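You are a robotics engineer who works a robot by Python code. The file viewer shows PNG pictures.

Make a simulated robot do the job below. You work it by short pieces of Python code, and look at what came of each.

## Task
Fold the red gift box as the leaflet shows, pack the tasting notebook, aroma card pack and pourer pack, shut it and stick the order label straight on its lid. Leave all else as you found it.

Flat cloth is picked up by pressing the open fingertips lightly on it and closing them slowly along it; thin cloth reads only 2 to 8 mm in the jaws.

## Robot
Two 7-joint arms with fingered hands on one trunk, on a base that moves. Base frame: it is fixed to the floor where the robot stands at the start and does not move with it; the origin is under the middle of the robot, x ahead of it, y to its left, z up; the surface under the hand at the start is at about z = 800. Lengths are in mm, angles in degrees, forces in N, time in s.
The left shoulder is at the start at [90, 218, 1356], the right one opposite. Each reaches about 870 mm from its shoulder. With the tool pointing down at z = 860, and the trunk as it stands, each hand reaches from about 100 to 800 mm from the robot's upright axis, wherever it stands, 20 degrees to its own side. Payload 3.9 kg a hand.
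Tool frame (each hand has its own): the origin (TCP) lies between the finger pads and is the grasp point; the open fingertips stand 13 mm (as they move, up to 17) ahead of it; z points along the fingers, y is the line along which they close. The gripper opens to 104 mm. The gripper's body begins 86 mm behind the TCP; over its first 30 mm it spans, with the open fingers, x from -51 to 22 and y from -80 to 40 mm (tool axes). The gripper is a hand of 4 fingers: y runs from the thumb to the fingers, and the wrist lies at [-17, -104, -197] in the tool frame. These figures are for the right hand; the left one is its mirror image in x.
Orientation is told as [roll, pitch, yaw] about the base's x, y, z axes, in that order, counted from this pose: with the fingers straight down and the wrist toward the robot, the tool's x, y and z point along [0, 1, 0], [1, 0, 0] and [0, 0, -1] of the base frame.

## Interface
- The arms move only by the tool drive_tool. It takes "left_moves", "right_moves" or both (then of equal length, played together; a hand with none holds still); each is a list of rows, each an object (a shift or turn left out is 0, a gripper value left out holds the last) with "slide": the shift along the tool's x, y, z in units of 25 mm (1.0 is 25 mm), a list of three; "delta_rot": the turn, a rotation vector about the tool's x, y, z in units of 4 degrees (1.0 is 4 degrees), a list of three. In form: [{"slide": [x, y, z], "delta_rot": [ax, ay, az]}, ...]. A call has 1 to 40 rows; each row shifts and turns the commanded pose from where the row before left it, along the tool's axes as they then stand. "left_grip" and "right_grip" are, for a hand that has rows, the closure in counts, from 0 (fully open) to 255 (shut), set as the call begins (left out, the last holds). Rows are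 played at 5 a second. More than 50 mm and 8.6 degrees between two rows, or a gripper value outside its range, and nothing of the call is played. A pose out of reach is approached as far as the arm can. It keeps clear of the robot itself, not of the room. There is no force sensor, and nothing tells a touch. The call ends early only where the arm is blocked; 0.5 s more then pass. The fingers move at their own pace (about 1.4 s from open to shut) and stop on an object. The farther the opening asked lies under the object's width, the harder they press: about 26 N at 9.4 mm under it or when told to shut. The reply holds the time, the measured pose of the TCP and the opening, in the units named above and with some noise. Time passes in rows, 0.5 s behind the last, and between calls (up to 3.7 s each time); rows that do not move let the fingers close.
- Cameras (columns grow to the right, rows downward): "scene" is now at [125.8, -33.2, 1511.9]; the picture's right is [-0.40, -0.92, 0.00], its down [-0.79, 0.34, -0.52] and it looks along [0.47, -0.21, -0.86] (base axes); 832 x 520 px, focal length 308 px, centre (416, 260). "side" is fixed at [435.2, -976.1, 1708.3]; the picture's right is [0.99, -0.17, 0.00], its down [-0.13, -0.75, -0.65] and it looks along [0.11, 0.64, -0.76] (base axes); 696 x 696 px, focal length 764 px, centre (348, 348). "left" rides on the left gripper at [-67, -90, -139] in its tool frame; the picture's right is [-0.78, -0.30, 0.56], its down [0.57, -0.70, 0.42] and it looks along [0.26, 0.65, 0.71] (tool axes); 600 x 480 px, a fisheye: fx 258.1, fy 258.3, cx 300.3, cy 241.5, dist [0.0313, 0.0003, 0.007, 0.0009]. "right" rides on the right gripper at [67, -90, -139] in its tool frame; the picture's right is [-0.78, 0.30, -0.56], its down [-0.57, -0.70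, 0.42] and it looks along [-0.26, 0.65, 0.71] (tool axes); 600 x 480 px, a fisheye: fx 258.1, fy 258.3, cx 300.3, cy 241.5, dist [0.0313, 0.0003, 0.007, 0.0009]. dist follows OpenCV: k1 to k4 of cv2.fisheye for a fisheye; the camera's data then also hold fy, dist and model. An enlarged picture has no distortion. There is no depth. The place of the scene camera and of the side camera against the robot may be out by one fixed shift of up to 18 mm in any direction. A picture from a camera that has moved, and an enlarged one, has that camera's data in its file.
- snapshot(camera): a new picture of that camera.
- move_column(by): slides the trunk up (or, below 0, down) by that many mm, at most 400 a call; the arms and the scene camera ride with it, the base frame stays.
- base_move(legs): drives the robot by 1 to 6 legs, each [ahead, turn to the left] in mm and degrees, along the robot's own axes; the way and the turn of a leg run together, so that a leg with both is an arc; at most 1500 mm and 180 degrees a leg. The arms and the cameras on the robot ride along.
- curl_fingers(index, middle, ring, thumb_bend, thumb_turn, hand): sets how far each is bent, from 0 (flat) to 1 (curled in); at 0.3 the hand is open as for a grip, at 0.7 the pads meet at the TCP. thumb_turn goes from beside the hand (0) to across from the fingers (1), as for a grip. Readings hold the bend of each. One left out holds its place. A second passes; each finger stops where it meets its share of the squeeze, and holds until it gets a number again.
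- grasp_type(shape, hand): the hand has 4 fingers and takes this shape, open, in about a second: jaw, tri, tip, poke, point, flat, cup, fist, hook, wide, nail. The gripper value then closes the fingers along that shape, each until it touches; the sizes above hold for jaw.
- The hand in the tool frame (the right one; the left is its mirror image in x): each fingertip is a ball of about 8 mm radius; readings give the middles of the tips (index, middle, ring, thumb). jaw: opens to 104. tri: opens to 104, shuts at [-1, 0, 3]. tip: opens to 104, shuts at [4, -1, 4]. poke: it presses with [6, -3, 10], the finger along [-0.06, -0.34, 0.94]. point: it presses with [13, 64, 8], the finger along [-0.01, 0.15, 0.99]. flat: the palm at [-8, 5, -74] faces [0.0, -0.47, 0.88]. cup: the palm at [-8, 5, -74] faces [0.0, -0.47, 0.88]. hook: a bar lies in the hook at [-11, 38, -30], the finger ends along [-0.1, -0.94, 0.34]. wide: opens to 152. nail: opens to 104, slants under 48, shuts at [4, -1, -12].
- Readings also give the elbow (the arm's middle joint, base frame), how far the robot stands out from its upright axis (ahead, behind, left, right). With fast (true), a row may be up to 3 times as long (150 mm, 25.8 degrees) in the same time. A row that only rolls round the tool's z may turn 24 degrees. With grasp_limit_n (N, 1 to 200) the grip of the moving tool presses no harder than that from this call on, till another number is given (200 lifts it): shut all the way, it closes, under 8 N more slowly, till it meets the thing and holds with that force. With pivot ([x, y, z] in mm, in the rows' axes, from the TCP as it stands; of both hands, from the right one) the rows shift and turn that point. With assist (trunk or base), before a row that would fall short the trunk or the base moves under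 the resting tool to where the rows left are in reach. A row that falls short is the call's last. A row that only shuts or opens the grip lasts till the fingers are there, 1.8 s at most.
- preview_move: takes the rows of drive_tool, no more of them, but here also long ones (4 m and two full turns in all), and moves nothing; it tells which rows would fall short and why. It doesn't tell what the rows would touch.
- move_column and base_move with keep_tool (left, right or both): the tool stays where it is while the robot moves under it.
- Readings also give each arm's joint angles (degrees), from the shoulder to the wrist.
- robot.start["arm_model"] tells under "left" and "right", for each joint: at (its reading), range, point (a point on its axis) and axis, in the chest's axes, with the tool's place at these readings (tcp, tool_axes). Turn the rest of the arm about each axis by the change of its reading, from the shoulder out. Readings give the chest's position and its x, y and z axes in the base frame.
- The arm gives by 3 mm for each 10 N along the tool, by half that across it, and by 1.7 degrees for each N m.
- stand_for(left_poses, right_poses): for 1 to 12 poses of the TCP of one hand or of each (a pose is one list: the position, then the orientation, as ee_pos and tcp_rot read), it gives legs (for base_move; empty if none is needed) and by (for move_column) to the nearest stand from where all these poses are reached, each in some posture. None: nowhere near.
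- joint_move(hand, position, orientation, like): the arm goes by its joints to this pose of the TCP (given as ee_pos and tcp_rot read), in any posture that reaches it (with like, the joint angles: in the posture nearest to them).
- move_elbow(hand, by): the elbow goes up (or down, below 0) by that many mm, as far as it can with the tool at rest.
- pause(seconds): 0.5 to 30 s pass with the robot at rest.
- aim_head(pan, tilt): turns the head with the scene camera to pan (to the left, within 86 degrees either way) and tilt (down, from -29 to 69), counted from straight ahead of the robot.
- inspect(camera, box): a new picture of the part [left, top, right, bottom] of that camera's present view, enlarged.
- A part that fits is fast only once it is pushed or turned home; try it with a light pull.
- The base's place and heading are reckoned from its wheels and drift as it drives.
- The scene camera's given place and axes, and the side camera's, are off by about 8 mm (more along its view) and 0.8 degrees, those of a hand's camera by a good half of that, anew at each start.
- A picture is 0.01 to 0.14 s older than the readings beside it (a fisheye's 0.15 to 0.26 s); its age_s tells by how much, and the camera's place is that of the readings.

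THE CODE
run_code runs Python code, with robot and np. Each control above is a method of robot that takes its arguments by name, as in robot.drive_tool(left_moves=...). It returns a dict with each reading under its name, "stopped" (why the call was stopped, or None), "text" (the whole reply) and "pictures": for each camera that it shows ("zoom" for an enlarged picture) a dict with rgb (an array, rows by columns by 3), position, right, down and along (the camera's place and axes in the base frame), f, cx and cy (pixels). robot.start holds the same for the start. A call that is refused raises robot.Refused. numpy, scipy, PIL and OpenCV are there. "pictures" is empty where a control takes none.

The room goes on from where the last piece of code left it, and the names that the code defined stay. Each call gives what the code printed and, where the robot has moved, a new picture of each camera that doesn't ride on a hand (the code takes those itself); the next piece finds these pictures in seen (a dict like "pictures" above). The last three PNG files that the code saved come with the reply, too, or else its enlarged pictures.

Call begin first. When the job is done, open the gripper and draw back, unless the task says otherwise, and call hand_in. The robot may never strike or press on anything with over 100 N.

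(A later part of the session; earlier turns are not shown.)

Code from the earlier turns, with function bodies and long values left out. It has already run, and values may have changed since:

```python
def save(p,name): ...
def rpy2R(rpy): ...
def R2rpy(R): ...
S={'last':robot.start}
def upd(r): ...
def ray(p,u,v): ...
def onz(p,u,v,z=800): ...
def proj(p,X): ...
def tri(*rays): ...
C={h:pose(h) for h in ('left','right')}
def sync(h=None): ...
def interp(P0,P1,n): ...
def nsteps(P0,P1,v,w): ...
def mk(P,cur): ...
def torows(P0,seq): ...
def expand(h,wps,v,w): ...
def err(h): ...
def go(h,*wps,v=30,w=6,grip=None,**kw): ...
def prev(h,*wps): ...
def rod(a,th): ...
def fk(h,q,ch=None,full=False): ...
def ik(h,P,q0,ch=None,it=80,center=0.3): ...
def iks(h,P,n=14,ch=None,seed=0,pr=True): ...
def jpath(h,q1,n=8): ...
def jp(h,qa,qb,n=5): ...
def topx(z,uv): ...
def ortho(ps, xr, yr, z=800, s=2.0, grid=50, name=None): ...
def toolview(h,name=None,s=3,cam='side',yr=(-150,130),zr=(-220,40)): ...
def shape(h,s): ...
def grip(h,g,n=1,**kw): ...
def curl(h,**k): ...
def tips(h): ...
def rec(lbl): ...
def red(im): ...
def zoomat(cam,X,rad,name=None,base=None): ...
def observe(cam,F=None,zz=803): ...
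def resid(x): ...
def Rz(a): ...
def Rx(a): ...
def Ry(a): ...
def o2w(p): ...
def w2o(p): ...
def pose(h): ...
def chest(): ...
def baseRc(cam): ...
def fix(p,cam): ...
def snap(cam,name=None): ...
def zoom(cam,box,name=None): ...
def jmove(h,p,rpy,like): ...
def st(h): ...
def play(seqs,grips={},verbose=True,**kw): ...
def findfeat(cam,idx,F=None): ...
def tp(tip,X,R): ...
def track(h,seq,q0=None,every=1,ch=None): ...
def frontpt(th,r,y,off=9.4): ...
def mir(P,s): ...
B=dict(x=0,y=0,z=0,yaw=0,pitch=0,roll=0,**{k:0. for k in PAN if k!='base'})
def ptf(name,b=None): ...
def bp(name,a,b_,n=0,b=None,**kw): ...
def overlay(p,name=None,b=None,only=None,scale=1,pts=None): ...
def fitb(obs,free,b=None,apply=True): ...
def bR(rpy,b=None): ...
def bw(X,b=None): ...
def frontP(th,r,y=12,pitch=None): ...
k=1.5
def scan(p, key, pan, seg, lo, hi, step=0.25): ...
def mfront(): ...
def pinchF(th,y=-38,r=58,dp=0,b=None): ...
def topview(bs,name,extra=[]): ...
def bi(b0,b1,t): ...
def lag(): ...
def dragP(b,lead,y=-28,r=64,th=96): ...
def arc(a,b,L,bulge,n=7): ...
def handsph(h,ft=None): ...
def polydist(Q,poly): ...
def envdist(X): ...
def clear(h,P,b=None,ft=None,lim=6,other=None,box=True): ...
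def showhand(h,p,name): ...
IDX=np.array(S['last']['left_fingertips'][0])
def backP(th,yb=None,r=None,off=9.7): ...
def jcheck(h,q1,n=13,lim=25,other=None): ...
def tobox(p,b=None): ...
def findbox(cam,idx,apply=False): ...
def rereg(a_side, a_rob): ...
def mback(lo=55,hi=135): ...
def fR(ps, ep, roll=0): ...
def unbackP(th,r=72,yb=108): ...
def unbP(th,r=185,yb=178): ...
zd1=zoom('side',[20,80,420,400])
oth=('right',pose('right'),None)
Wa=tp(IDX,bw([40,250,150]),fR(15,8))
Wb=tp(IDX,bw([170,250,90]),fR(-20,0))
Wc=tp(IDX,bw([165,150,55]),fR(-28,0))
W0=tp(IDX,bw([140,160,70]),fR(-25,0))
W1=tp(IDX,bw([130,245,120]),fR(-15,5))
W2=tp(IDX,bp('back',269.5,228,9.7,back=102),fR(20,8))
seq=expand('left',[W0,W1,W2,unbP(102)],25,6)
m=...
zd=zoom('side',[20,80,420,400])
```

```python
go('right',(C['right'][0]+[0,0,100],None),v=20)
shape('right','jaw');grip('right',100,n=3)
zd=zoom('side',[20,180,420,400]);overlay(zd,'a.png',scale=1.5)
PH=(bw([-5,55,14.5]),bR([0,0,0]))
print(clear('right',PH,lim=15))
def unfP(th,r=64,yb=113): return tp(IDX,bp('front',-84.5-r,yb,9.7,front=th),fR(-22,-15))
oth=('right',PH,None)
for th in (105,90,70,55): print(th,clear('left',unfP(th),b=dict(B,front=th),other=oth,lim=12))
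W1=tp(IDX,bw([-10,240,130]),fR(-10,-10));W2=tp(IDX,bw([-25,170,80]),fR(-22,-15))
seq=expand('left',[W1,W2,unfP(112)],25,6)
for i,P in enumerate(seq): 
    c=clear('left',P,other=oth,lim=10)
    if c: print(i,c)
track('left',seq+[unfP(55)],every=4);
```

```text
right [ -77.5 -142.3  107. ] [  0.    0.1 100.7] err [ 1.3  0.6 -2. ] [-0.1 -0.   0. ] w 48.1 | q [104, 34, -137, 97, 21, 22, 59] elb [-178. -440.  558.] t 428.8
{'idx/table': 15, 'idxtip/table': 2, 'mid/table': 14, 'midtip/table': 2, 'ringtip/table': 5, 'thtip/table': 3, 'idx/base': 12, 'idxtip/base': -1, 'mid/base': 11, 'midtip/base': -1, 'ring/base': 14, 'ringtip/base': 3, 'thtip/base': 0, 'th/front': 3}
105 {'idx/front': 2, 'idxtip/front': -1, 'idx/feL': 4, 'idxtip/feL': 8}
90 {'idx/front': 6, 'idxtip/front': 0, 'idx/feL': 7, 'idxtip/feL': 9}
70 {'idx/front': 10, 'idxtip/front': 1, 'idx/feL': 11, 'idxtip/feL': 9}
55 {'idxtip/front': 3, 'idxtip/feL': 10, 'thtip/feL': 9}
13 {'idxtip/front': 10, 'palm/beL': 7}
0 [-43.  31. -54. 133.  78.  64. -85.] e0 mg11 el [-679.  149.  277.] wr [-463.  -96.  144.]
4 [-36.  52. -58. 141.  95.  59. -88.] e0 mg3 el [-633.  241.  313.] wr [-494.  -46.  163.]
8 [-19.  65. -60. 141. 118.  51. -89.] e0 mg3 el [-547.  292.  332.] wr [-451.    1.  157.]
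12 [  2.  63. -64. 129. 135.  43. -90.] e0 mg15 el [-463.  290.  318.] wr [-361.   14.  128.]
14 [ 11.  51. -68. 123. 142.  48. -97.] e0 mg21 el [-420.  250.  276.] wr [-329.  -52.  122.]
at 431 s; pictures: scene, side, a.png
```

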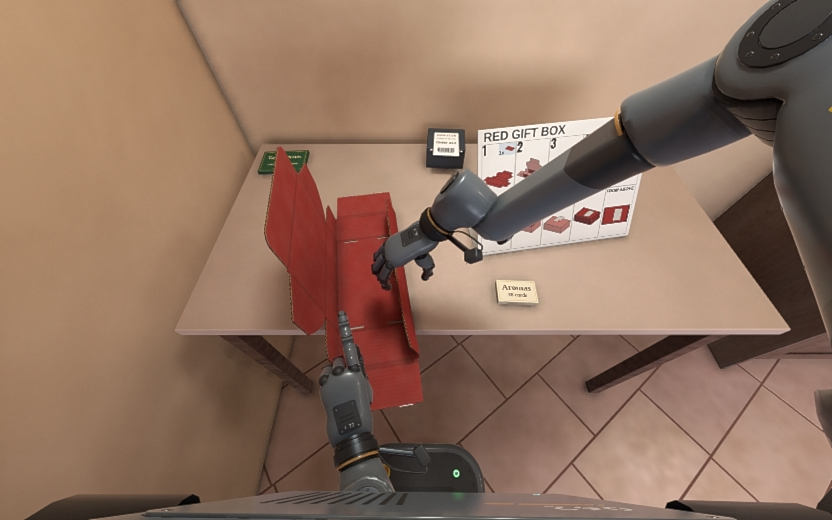

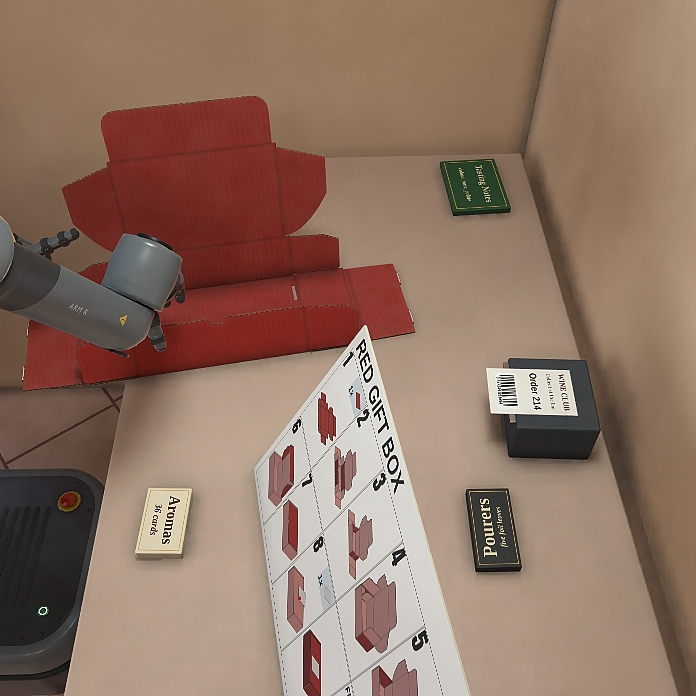

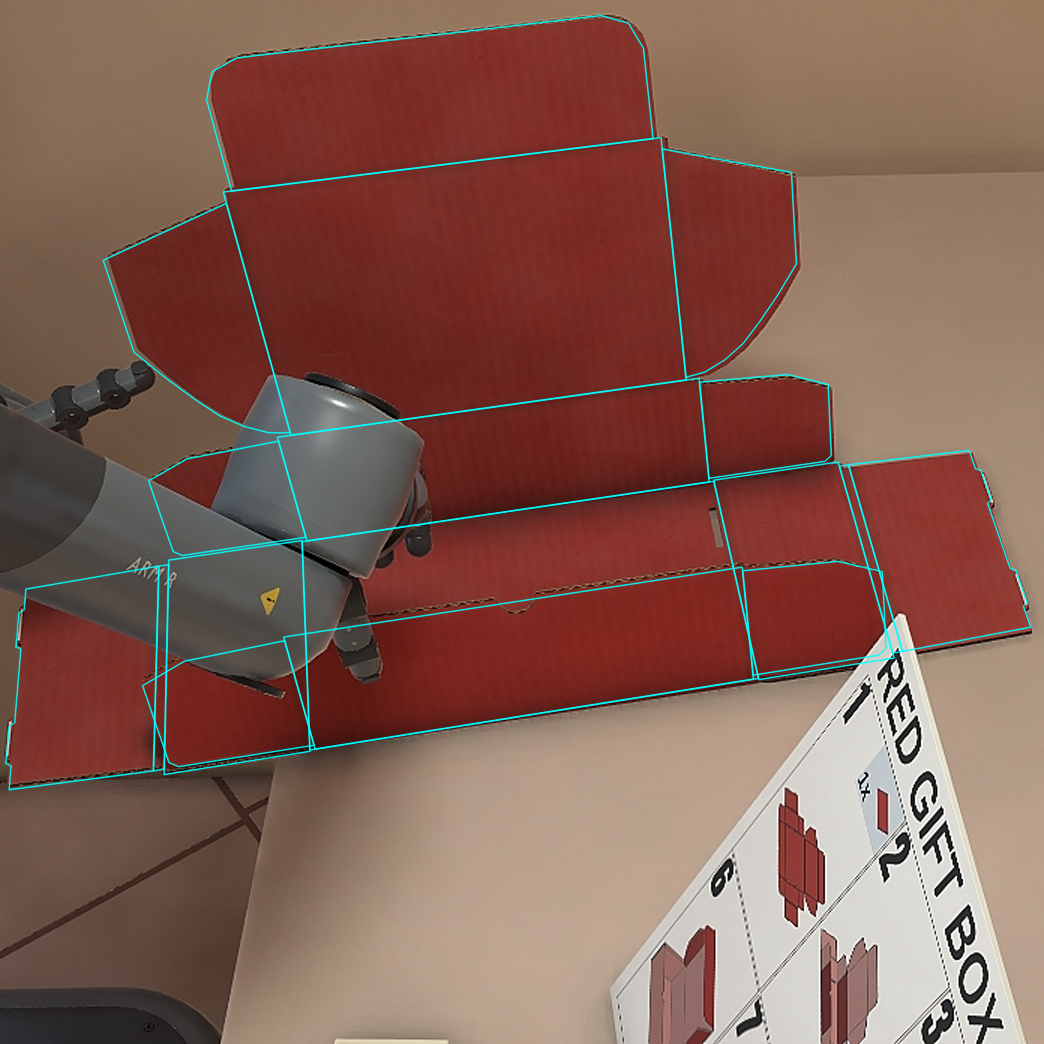

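```python
go('left',tp(IDX,bw([0,215,130]),fR(0,-5)))
r=upd(robot.move_column(by=50));sync()
B['front']=106
PH=(bw([12,55,14.5]),bR([0,0,0]))
go('right',(PH[0]+[0,0,110],PH[1]));go('right',(PH[0]+[0,0,10],PH[1]),v=15)
go('right',(PH[0]+[0,0,-6],PH[1]),v=5)
W2=tp(IDX,bw([-30,175,85]),fR(-20,-15))
go('left',tp(IDX,bw([-20,200,125]),fR(-15,-12)),W2,unfP(116),v=20)
def mfront(lo=50,hi=130):
    z=zoomat('scene',bw([-84,-60,60]),130);return scan(z,'front','front',[(-165.5,-125),(-165.5,-30)],lo,hi,0.25)
print('start',mfront())
for tgt in (80,70,60):
    go('left',*[unfP(t) for t in np.linspace(105,tgt,7)],v=6,verbose=False)
    upd(robot.pause(seconds=2.0));h_=mfront()
    go('left',*[unfP(t) for t in np.linspace(tgt+3,112,8)],v=6,verbose=False)
    m=mfront();print(tgt,'held',h_,'free',m)
    if m<90.5: break
B['front']=m
zc=zoom('scene',[220,130,480,440]);overlay(zc,'b.png',scale=1.5);
```

```text
left [-287.   -73.    51.7] [  0.3 -36.9  -0.3] err [ 0.1 -2.7 -1.7] [ 0.2  0.1 -0.1] w 53.0 | q [-46, 40, -50, 136, 90, 47, -88] elb [-684.  189.  311.] t 432.9
right [-70.4 -46.2 124.5] [  0.    0.1 100.7] err [-0.6 -0.2 -0. ] [-0.1 -0.   0. ] w 61.2 | q [100, 16, -135, 81, 27, 23, 64] elb [-171. -356.  567.] t 435.5
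right [-69.9 -44.5  25.4] [  0.    0.  100.8] err [-0.1  1.5  0.9] [-0.  -0.   0.1] w 61.2 | q [81, 9, -132, 60, 11, 25, 70] elb [-179. -354.  456.] t 437.3
right [-69.4 -43.2  14.5] [ -0.2  -0.3 100.6] err [0.4 2.8 6. ] [ 0.3 -0.1 -0.1] w 60.5 | q [77, 8, -130, 54, 6, 27, 71] elb [-190. -355.  437.] t 438.6
left [-178.4  -72.8  -11.3] [  0.2 -27.1 -21.9] err [ 0.2 -1.1 -1.4] [ 0.1 -0.2  0.2] w 53.0 | q [-14, 46, -46, 114, 131, 25, -100] elb [-529.  236.  309.] t 441.1
start 105.0
80 held 129.75 free 108.5
70 held 129.75 free 108.0
60 held 129.75 free 129.75
at 465 s; pictures: scene, side, b.png
```

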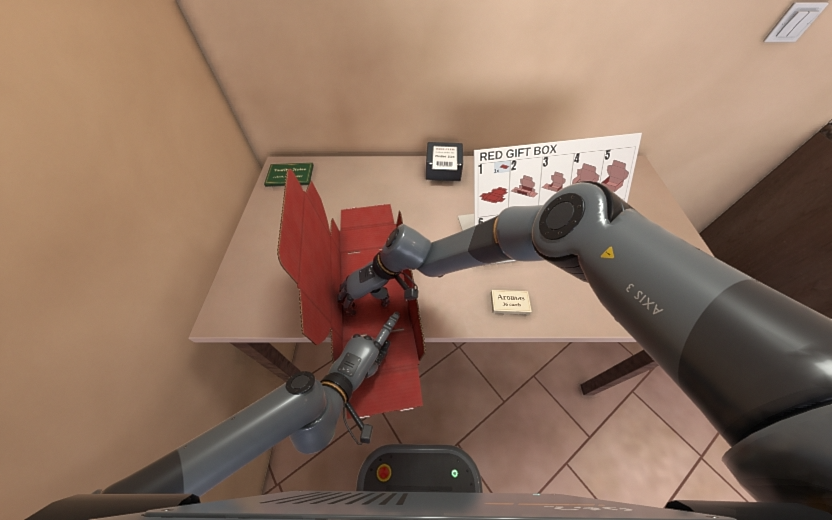

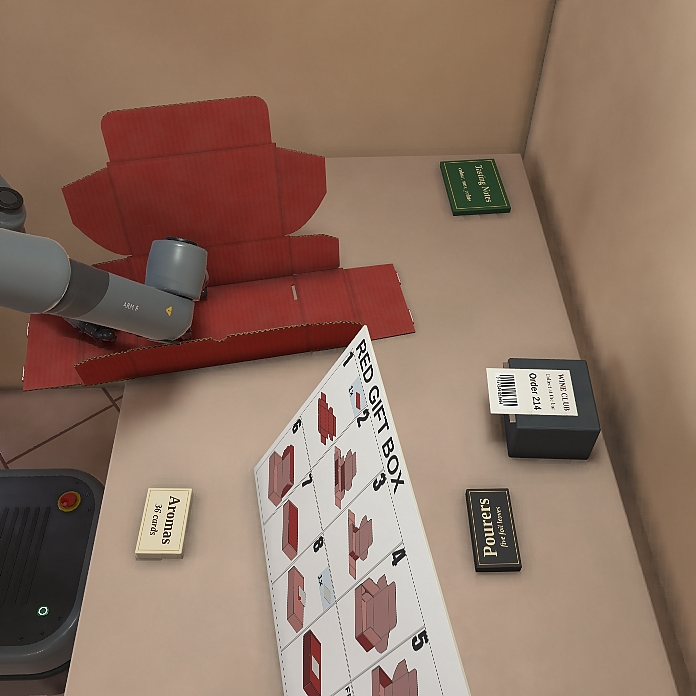

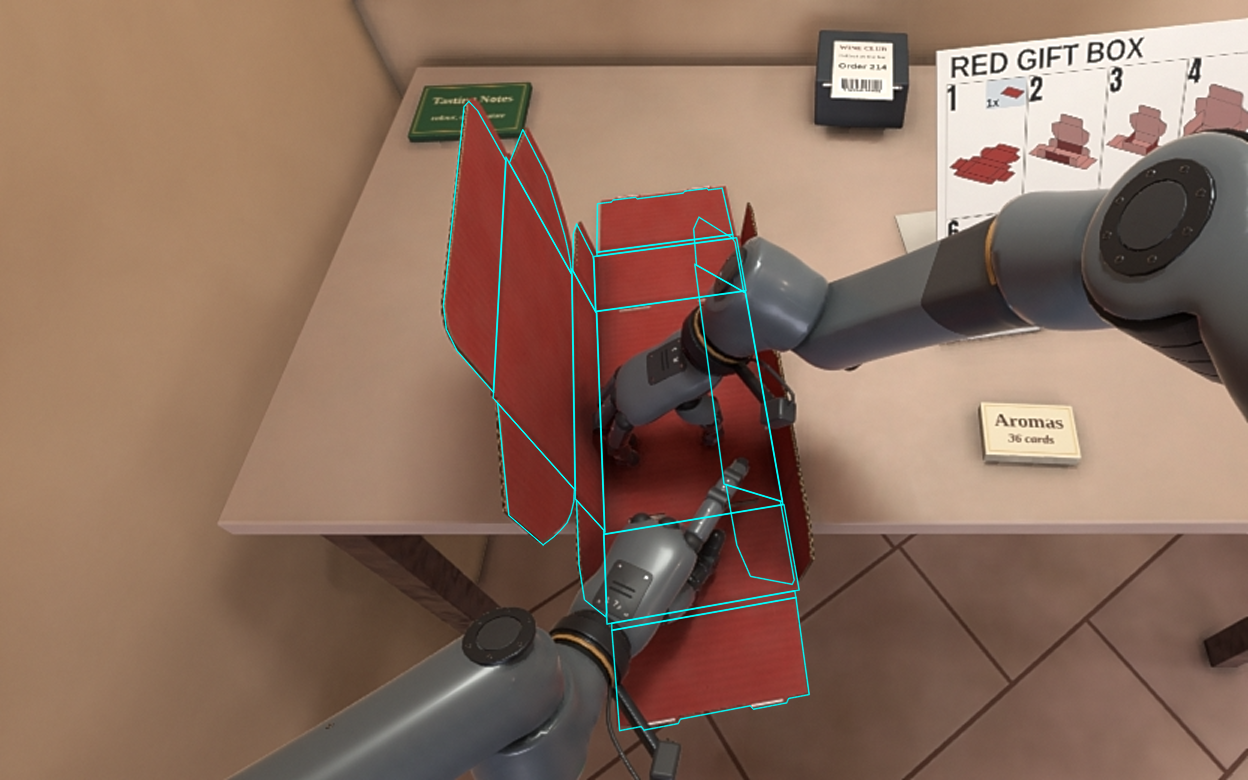

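```python
def mfront(lo=50,hi=130,name=None):
    z=zoom('side',[150,260,390,400]);m=scan(z,'front','front',[(-165.5,-125),(-165.5,-15)],lo,hi,0.25)
    if name: overlay(z,name,b=dict(B,front=m),only=['front','feR','base','outR'],scale=1.5)
    return m
B['front']=mfront(name='a.png');print(B['front'])
```

```text
78.25
at 465 s; pictures: a.png
```

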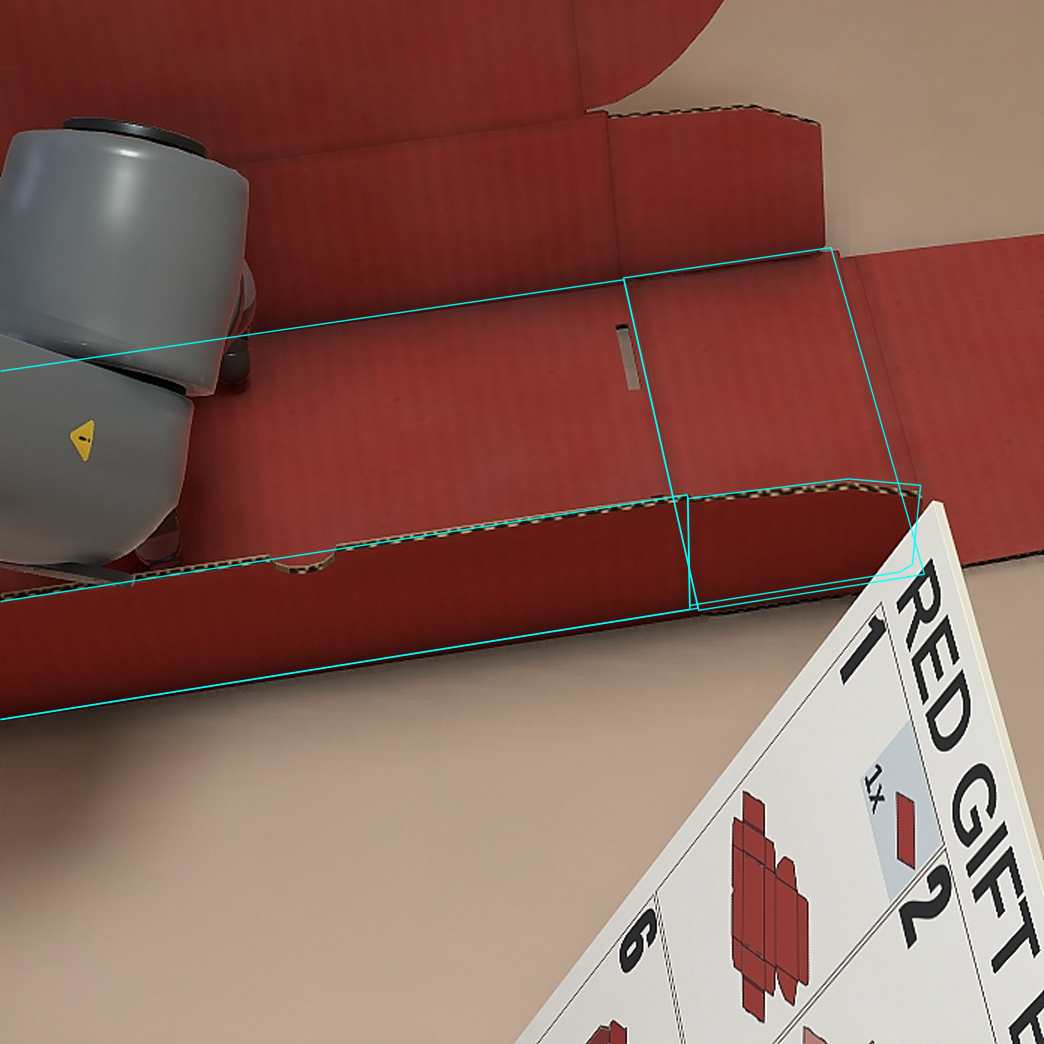

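```python
oth=('right',pose('right'),None)
def feP(ph,d=None,hgt=48,b=None):
    d=np.interp(ph,[0,130],[66,54]) if d is None else d
    ps=np.interp(ph,[0,60,120],[28,15,5]);ep=np.interp(ph,[0,60,120],[-50,-45,-40])
    return tp(IDX,bp('feL',-84.5-hgt,128+d,-9.7,b=b,feL=ph),fR(ps,ep))
Bf=dict(B,front=87)
for ph in (-15,0,30,60,90,110,125): print(ph,clear('left',feP(ph,b=Bf),b=dict(Bf,feL=max(ph,0)),other=oth,lim=12))
def nudgeP(th): return tp(IDX,bp('front',-84.5-62,132,-9.7,front=th),fR(30,-35))
for th in (70,90): print('n',th,clear('left',nudgeP(th),b=dict(B,front=max(th,78)),other=oth,lim=12))
W1=tp(IDX,bw([-50,175,130]),fR(-10,-25));W2=tp(IDX,bw([-125,175,130]),fR(30,-35))
seq=expand('left',[W1,W2,nudgeP(66)],25,6)
for i,P in enumerate(seq): 
    c=clear('left',P,other=oth,lim=12)
    if c: print(i,c)
track('left',seq+[nudgeP(90)]+[feP(p_,b=Bf) for p_ in range(0,126,15)],every=3);
```

```text
-15 {}
0 {'idx/feL': -2, 'idxtip/feL': -1}
30 {'idx/feL': 1, 'idxtip/feL': 0}
60 {'idx/feL': 3, 'idxtip/feL': 1}
90 {'idx/feL': 6, 'idxtip/feL': 2}
110 {'idx/feL': 7, 'idxtip/feL': 2}
125 {'idx/feL': 7, 'idxtip/feL': 2}
n 70 {'idx/front': 10, 'idxtip/front': 9, 'idx/feL': 6, 'idxtip/feL': 8, 'mid/feL': 1, 'ring/feL': 3}
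n 90 {'idx/front': 6, 'idxtip/front': 1, 'idx/feL': 0, 'idxtip/feL': -1, 'mid/feL': -3, 'ring/feL': 7}
14 {'idxtip/feL': 10}
15 {'idx/feL': 10, 'mid/feL': 3, 'ring/feL': -1}
0 [  -9.   51.  -52.  121.  136.   35. -100.] e0 mg23 el [-511.  255.  324.] wr [-355.   -4.  144.]
3 [  -4.   57.  -61.  135.  145.   58. -102.] e0 mg9 el [-490.  271.  341.] wr [-396.  -41.  214.]
6 [  -8.   40.  -61.  136.  144.   76. -109.] e0 mg8 el [-515.  210.  285.] wr [-405. -121.  248.]
9 [ -18.   13.  -59.  126.  129.   86. -114.] e0 mg18 el [-567.   81.  245.] wr [-388. -221.  266.]
12 [ -23.   -3.  -57.  114.  119.   87. -111.] e0 mg20 el [-578.   -4.  250.] wr [-359. -280.  258.]
15 [ -19.   -4.  -50.  104.  123.   80. -107.] e0 mg19 el [-556.   -4.  244.] wr [-329. -269.  201.]
18 [ -27.    7.  -48.  122.  140.   83. -119.] e0 mg22 el [-604.   51.  255.] wr [-365. -206.  245.]
21 [ -23.   23.  -44.  128.  153.   76. -121.] e0 mg11 el [-586.  134.  264.] wr [-363. -134.  235.]
24 [ -14.   34.  -42.  125.  163.   70. -121.] e0 mg1 el [-537.  186.  274.] wr [-334.  -93.  223.]
25 [ -12.   35.  -42.  124.  164.   68. -122.] e4 mg0 el [-526.  192.  275.] wr [-322.  -86.  217.]
at 465 s; pictures: none, as the robot has not moved
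```

```python
def feP(ph,d=None,hgt=48,b=None):
    d=np.interp(ph,[0,130],[66,52]) if d is None else d
    ps=np.interp(ph,[0,60,120],[36,25,20]);ep=np.interp(ph,[0,60,120],[-50,-45,-38])
    return tp(IDX,bp('feL',-84.5-hgt,128+d,-9.7,b=b,feL=ph),fR(ps,ep))
def nudgeP(th): return tp(IDX,bp('front',-84.5-62,128,-9.7,front=th),fR(40,-48))
W2=tp(IDX,bw([-128,160,130]),fR(38,-45))
go('left',W1,W2,nudgeP(66),v=25)
go('left',nudgeP(78),nudgeP(85),nudgeP(91),v=4,verbose=False);go('left',nudgeP(75),v=6,verbose=False)
B['front']=mfront();print('front',B['front'])
Bf=dict(B,front=max(B['front'],86))
go('left',feP(-15,b=Bf),v=15)
go('left',*[feP(p_,b=Bf) for p_ in range(0,123,6)],v=8)
zc1=zoom('scene',[280,230,480,420]);overlay(zc1,'a.png',b=dict(Bf,feL=120),only=['front','feL','base','outL'],scale=1.5)
upd(robot.pause(seconds=5))
go('left',*[feP(p_,b=Bf) for p_ in range(116,55,-6)],v=6)
go('left',tp(IDX,bw([-40,230,110]),fR(10,-30)))
zc=zoom('scene',[280,230,480,420]);overlay(zc,'b.png',b=dict(Bf,feL=90),only=['front','feL','base','outL'],scale=1.5);
```

```text
left [-205.1 -239.    42.6] [-0.2  5.7 39.9] err [-1.9 -1.4  2.1] [ 0.  -0.4 -0.1] w 50.0 | q [0, -1, -50, 102, 147, 101, -97] elb [-465.   16.  234.] t 469.0
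front 90.0
left [-268.6 -235.9   39.7] [-0.2  7.9 36. ] err [-0.2 -0.3  0.4] [-0.1 -0.2  0. ] w 50.9 | q [-6, 5, -57, 111, 148, 101, -96] elb [-500.   45.  228.] t 473.9
left [-210.  -123.9   26.5] [-0.6 -7.  18.6] err [-0.7 -6.7  7.4] [ 0.4 -3.  -1.5] w 56.5 | q [-10, 26, -50, 121, 147, 78, -108] elb [-520.  155.  251.] t 480.4
left [-268.8 -146.1   30.2] [-0.5  3.  25.3] err [-1.3 -0.9 -1.1] [-0.3 -0.5 -0.4] w 48.5 | q [-15, 21, -51, 124, 150, 88, -107] elb [-548.  126.  249.] t 489.9
left [-322.3 -128.5   64.9] [  0.1 -12.2  10.2] err [ 0.2 -0.4 -2. ] [ 0.1 -0.2  0.2] w 50.7 | q [-20, 38, -66, 136, 129, 81, -103] elb [-579.  195.  290.] t 491.8
at 492 s; pictures: scene, side, a.png, b.png
```

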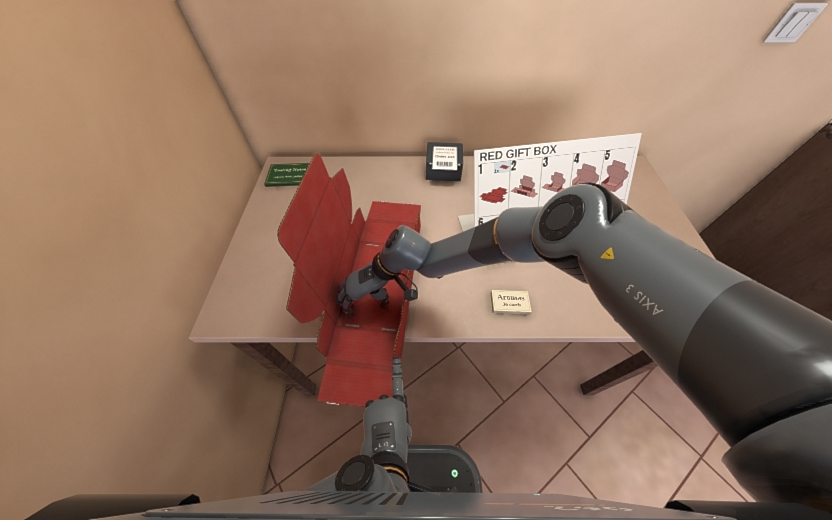

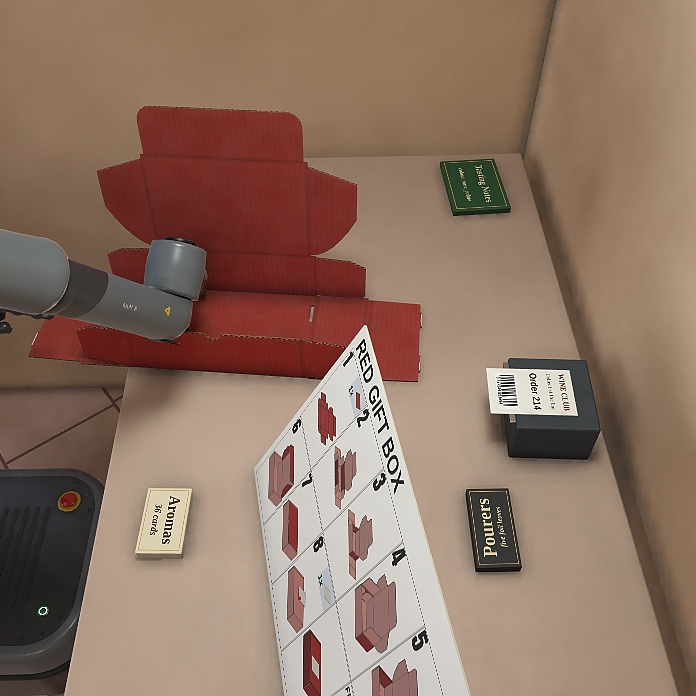

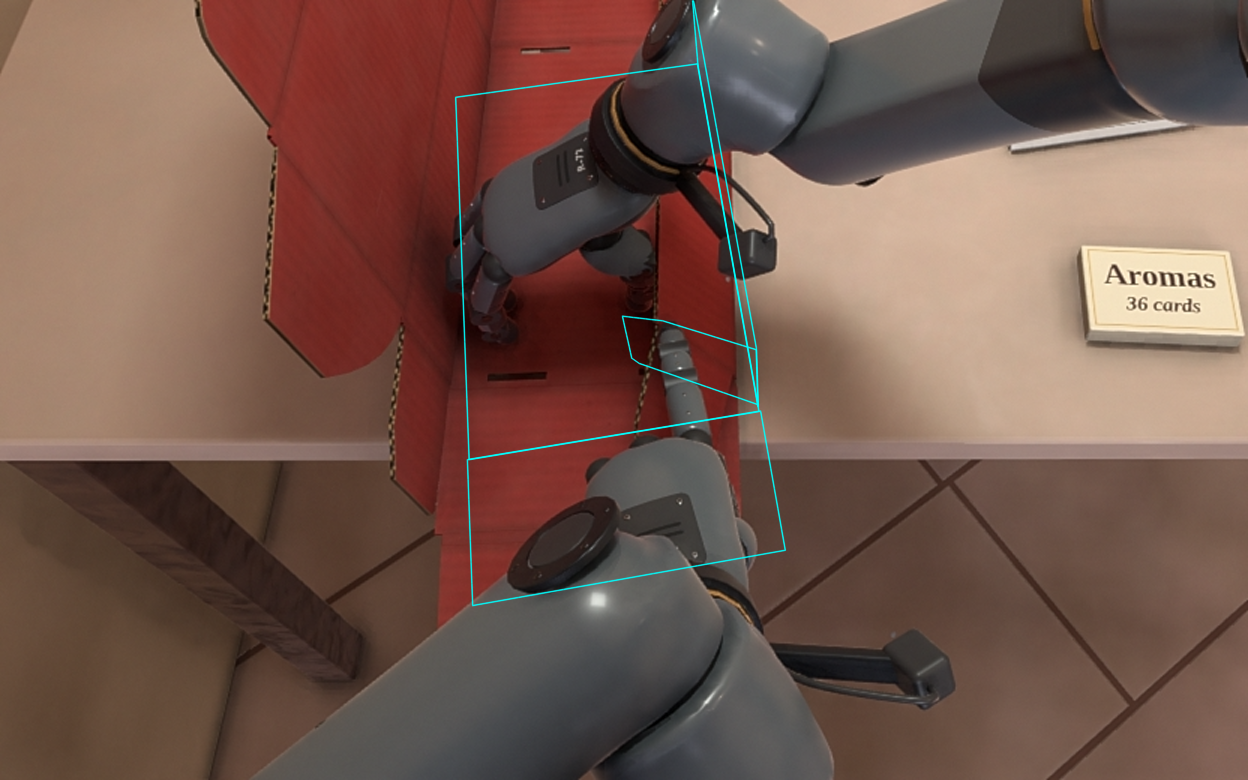

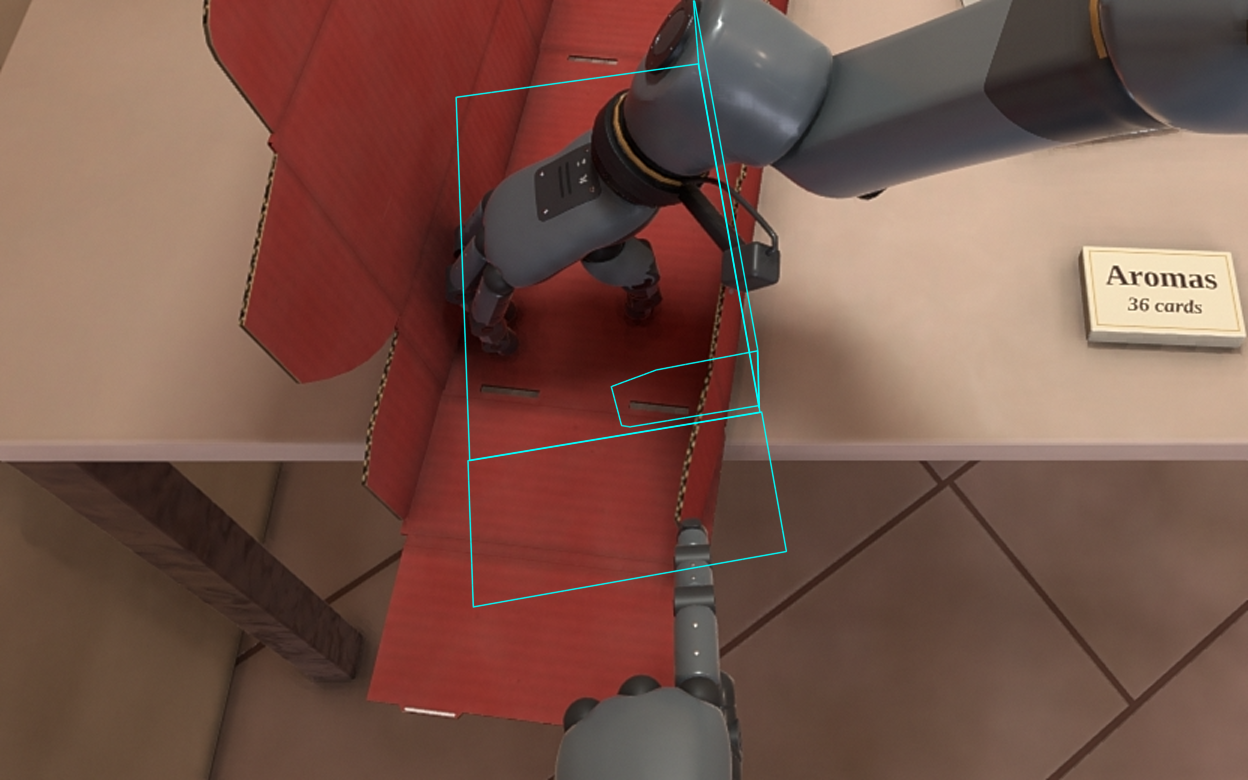

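```python
st('right')
go('right',(C['right'][0]+[0,0,12],None),v=6,verbose=False)
go('right',(C['right'][0]+[0,-15,50],None),([-60,-130,190],[0,0,88]),v=20)
Bt=dict(B,yaw=87.5,x=-16,y=-42,front=100)
zd=zoom('side',[20,80,430,400]);overlay(zd,'a.png',b=Bt,scale=1.5)
zc=zoom('scene',[240,140,480,420]);overlay(zc,'b.png',b=Bt,scale=1.5);
```

```text
right [-72.3 -41.3  15.3] [ -0.   -0.5 100.8] err [-2.5  4.7  6.8] [0.5 0.1 0.1] w 64.2 | q [77, 8, -130, 55, 6, 27, 71] elb [-189. -354.  438.] t 491.8
right [ -61.1 -129.9  190.7] [ 0.1 -0.3 87.9] err [-1.1  0.1  0.7] [ 0.3  0.1 -0.1] w 62.0 | q [102, 40, -130, 97, 3, 16, 85] elb [-185. -468.  610.] t 495.2
at 495 s; pictures: scene, side, a.png, b.png
```

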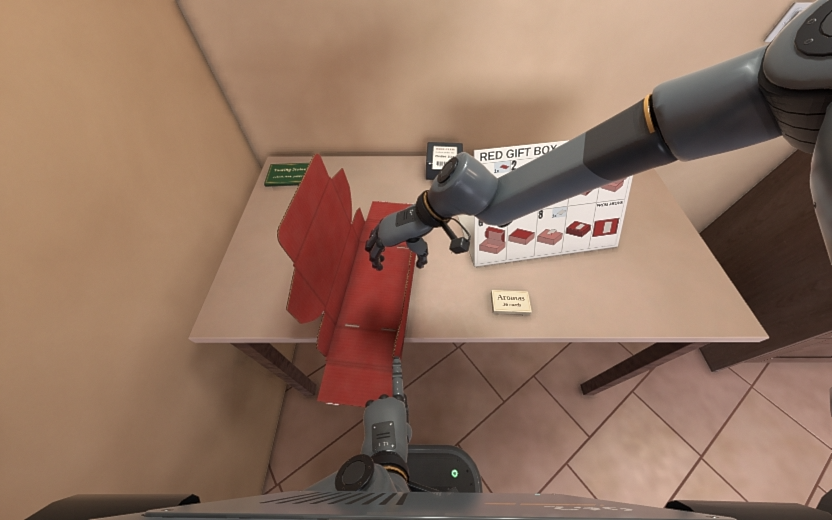

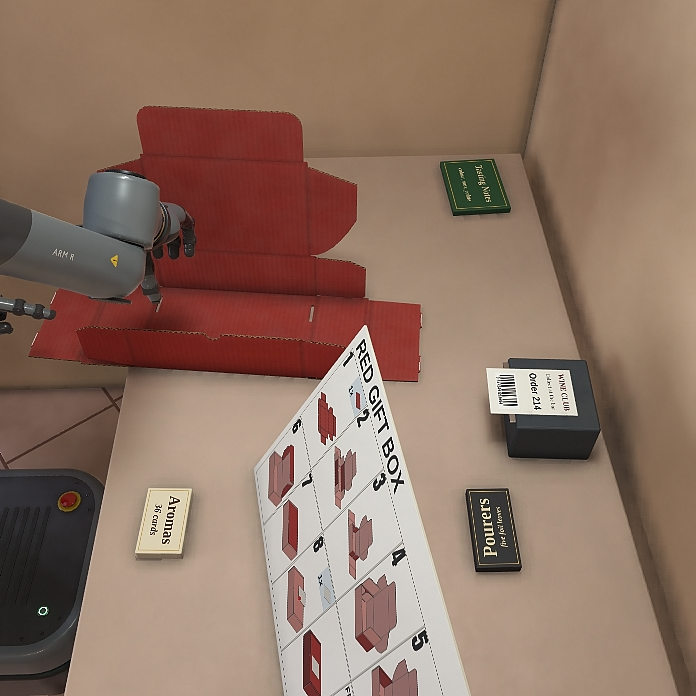

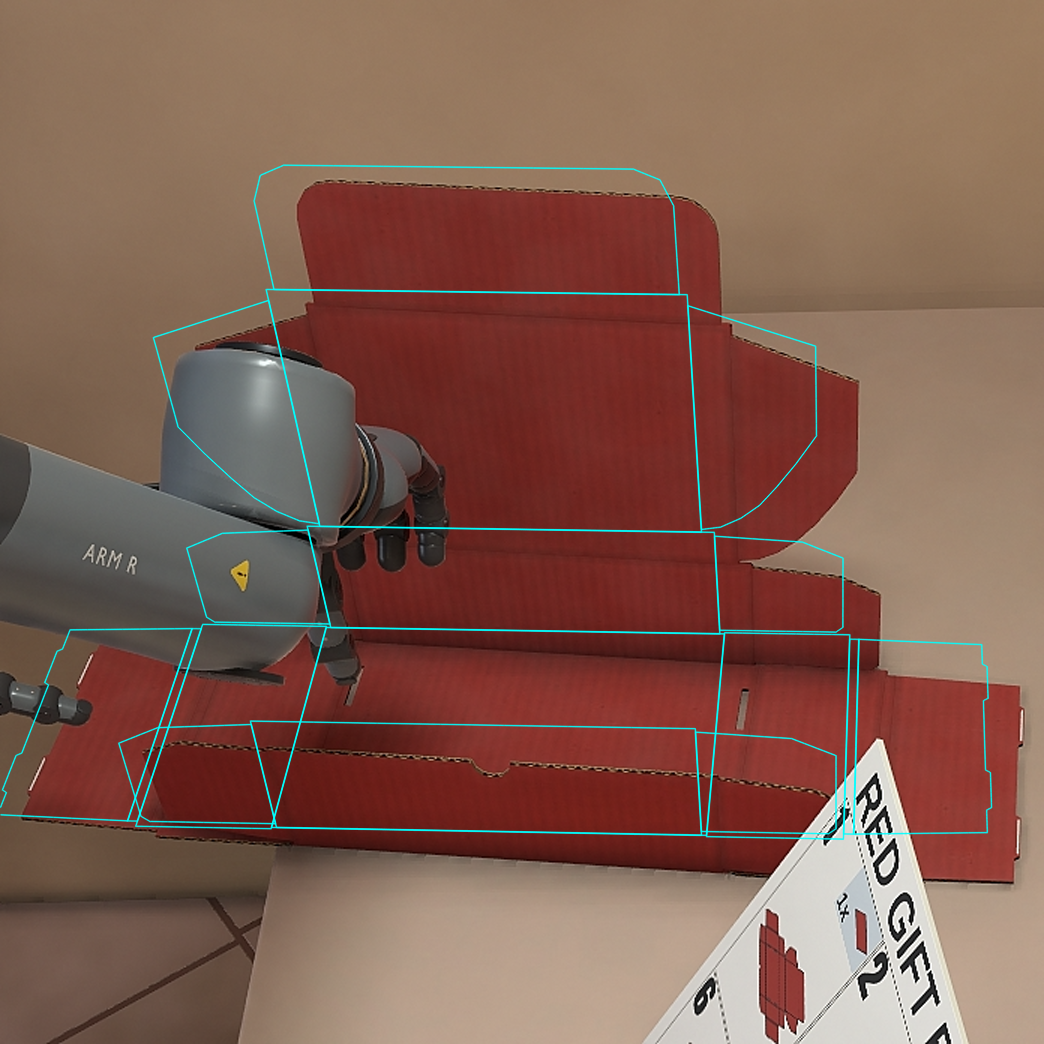

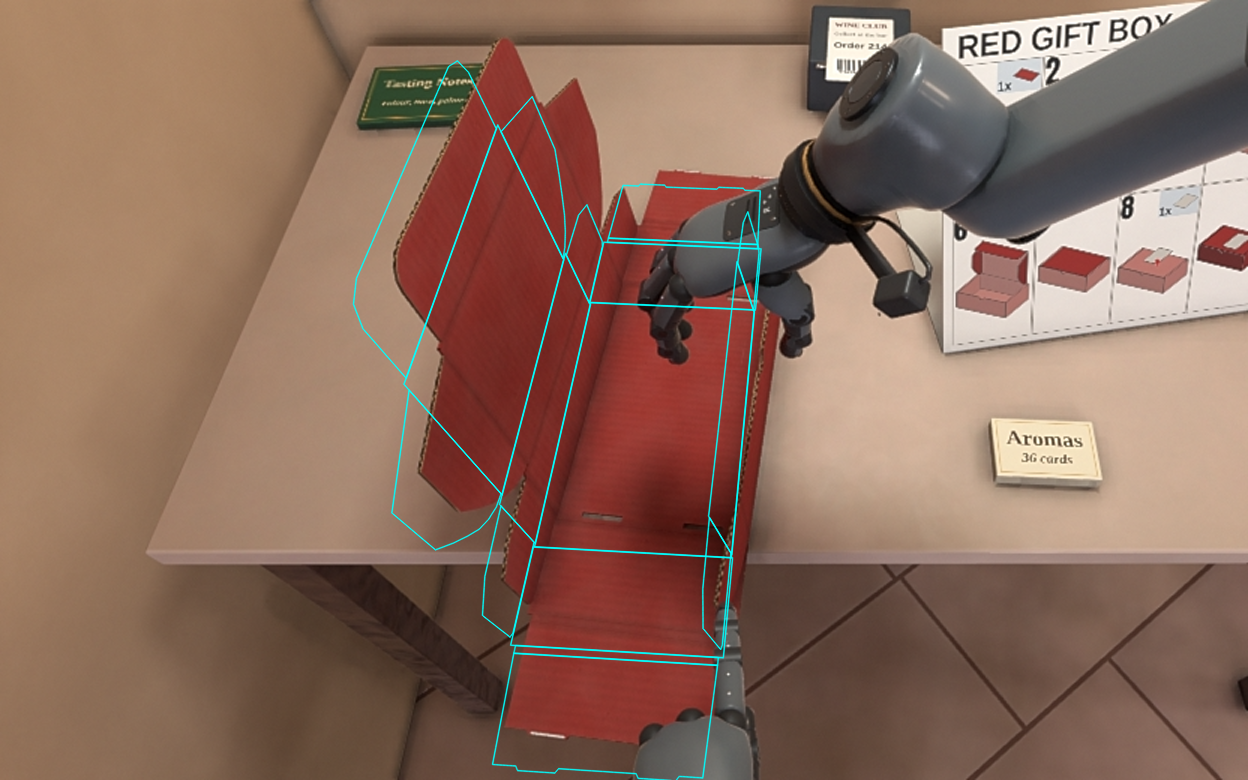

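```python
B.update(Bt)
fitb([(zd,(1020/k,686/k),('inR',78.5,-299,1.4)),(zd,(1015/k,880/k),('inR',-78.5,-299,1.4)),(zd,(858/k,381/k),('duR',299,-192.5,0)),(zd,(731/k,324/k),('lid',331,-120,0)),(zd,(511/k,763/k),('front',-165.5,-10,0)),(zd,(471/k,760/k),('front',-165.5,10,0)),(zc,(505/k,726/k),('inL',78.5,299,1.4)),(zc,(659/k,172/k),('inR',78.5,-299,1.4)),(zc,(576/k,79/k),('duR',299,-192.5,0)),(zd,(24/k,817/k),('inL',-78.5,299,1.4))],['x','y','yaw','front','back'])
z1=zoomat('side',bw([-84,175,20]),70);overlay(z1,'a.png',only=['feL','outL'],scale=1.5)
save(z1,'b.png')
z2=zoomat('left',bw([-84,175,10]),60,'c.png')
```

```text
{'x': 3.3, 'y': -63.6, 'yaw': 84.2, 'front': 94.1, 'back': 84.0} res [0.3 0.9 0.8 1.1 1.1 1.7 0.8 2.4 1.5 1.7]
at 495 s; pictures: a.png, b.png, c.png
```

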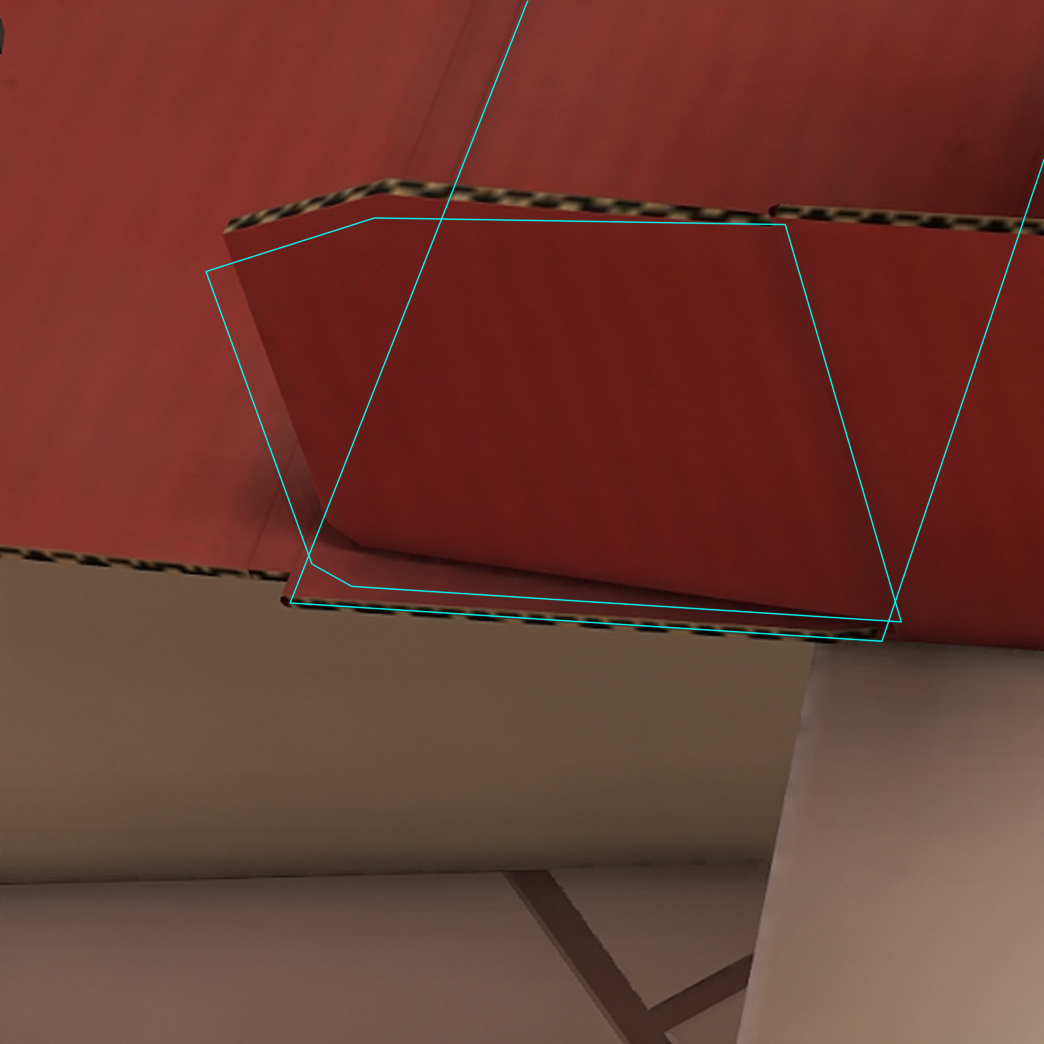

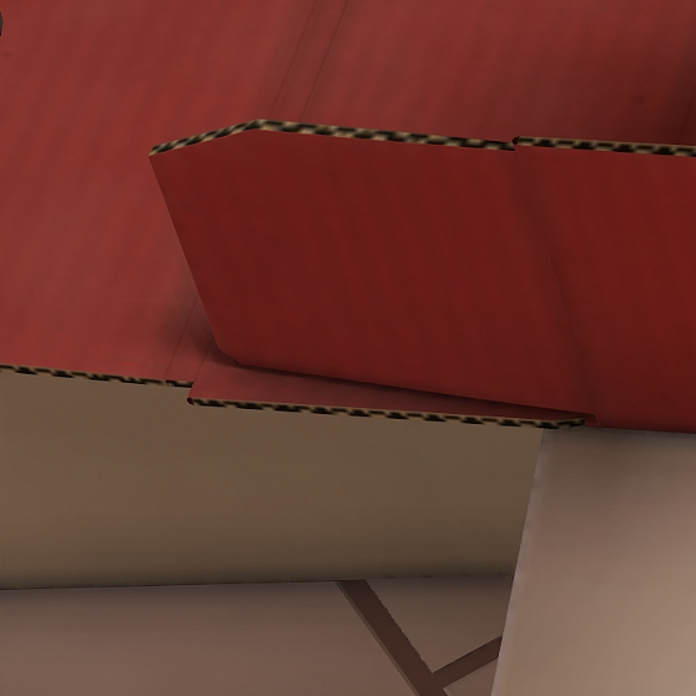

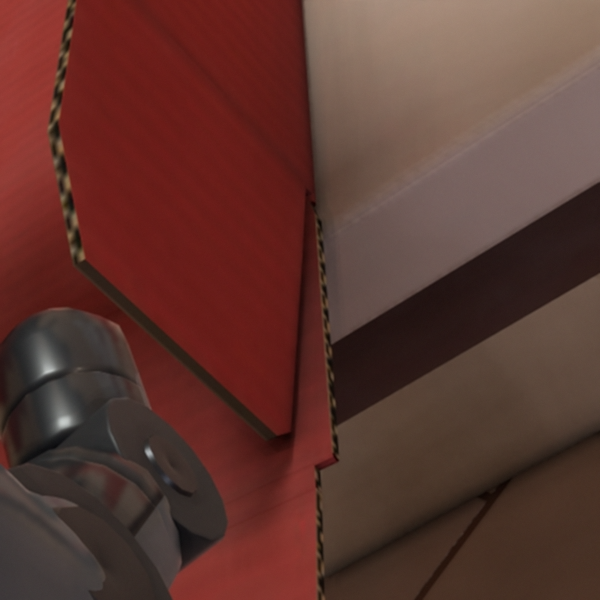

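```python
B['feL']=7
curl('right',index=0.3,middle=0.3,ring=0.3,thumb_bend=0.5,thumb_turn=1.0);print(S['last']['right_fingertips'])
def hold(h,X,rpy=(0,0,0),pen=6.5,up=110):
    P=(bw([X[0],X[1],14.5]),bR(rpy))
    go(h,(P[0]+[0,0,up],P[1]),verbose=False);go(h,(P[0]+[0,0,9],P[1]),v=15,verbose=False);go(h,(P[0]+[0,0,-pen],P[1]),v=5)
print(clear('right',(bw([-12,55,14.5]),bR([0,0,0])),lim=12))
hold('right',[-12,55])
def unfP(th,r=64,yb=113): return tp(IDX,bp('front',-84.5-r,yb,9.7,front=th),fR(B['yaw']-122,-18))
oth=('right',pose('right'),None)
seq=expand('left',[tp(IDX,bw([-15,215,125]),fR(-20,-15)),tp(IDX,bw([-35,175,90]),fR(-35,-18)),unfP(108)],22,6)
for i,P in enumerate(seq+[unfP(75)]): 
    c=clear('left',P,other=oth,lim=8)
    if c: print(i,c)
track('left',seq+[unfP(75)],every=5);
```

```text
[[10.9, 48.2, 5.4], [-11.0, 59.8, 3.8], [-34.8, 59.7, 0.6], [-0.8, -34.6, 2.9]]
{'idxtip/table': 1, 'midtip/table': 2, 'ringtip/table': 6, 'thtip/table': 3, 'idx/base': 12, 'idxtip/base': -2, 'midtip/base': 0, 'ringtip/base': 3, 'thtip/base': 0, 'th/front': 9}
right [-52.9 -68.   14.4] [ 0.   0.1 84.2] err [-0.2  2.   6.4] [-0.1  0.   0. ] w 79.3 | q [76, 16, -127, 65, 8, 12, 78] elb [-181. -388.  448.] t 500.4
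13 {'idx/front': -6, 'idxtip/front': 2, 'idx/feL': -6, 'thtip/feL': 6}
0 [ -20.   45.  -64.  138.  130.   74. -102.] e0 mg6 el [-570.  222.  309.] wr [-466. -104.  230.]
5 [-13.  75. -64. 137. 116.  47. -76.] e0 mg7 el [-517.  314.  423.] wr [-442.   63.  188.]
10 [ 10.  70. -71. 122. 126.  26. -77.] e0 mg22 el [-437.  304.  402.] wr [-328.   83.  151.]
13 [ 22.  62. -79. 117. 134.  29. -82.] e0 mg27 el [-387.  280.  381.] wr [-298.   39.  142.]
at 500 s; pictures: scene, side
```

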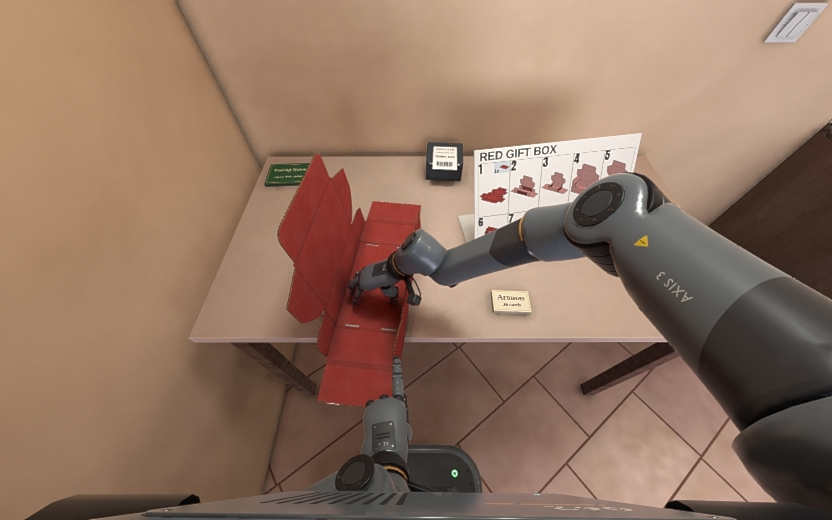

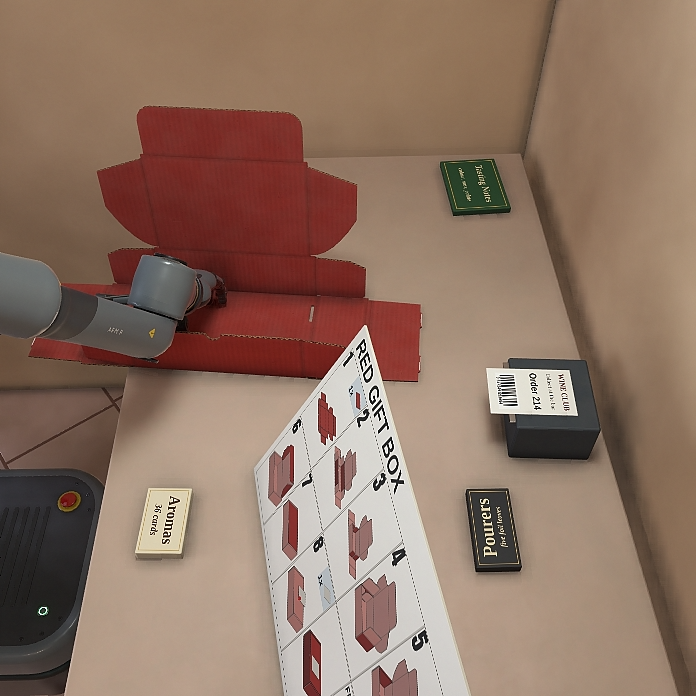

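```python
play({'left':seq})
def mfront(lo=60,hi=120,name=None):
    z=zoomat('side',bw([-84,-60,60]),130);m=scan(z,'front','front',[(-165.5,-110),(-165.5,-15)],lo,hi,0.25)
    if name: overlay(z,name,b=dict(B,front=m),only=['front','feR','base','outR'],scale=1.2)
    return m
go('left',*[unfP(t) for t in np.linspace(98,74,6)],v=6,verbose=False)
upd(robot.pause(seconds=1.0))
go('left',*[unfP(t) for t in np.linspace(78,105,6)],v=6,verbose=False)
B['front']=mfront(name='a.png');print(B['front'],S['last']['right_fingertips'])
for xx in (-25,-30,-33,-36): print(xx,{k_:v for k_,v in clear('right',(bw([xx,62,14.5]),bR([0,0,0])),b=dict(B,front=85),lim=12).items() if 'front' in k_})
```

```text
left [-165.9  -47.    -2.4] [  0.  -24.4 -37.5] err [-0.1 -0.7 -1.1] [-0.2 -0.3  0.3] w 50.7 | q [10, 64, -65, 115, 130, 20, -82] elb [-432.  290.  376.] t 503.6
82.75 [[12.0, 57.4, 3.2], [-10.8, 57.5, 4.5], [-34.8, 59.7, 0.6], [0.6, -34.6, 3.8]]
-25 {'th/front': 7}
-30 {'th/front': 2, 'thtip/front': 11}
-33 {'th/front': -1, 'thtip/front': 8}
-36 {'th/front': -4, 'thtip/front': 5}
at 509 s; pictures: scene, side, a.png
```

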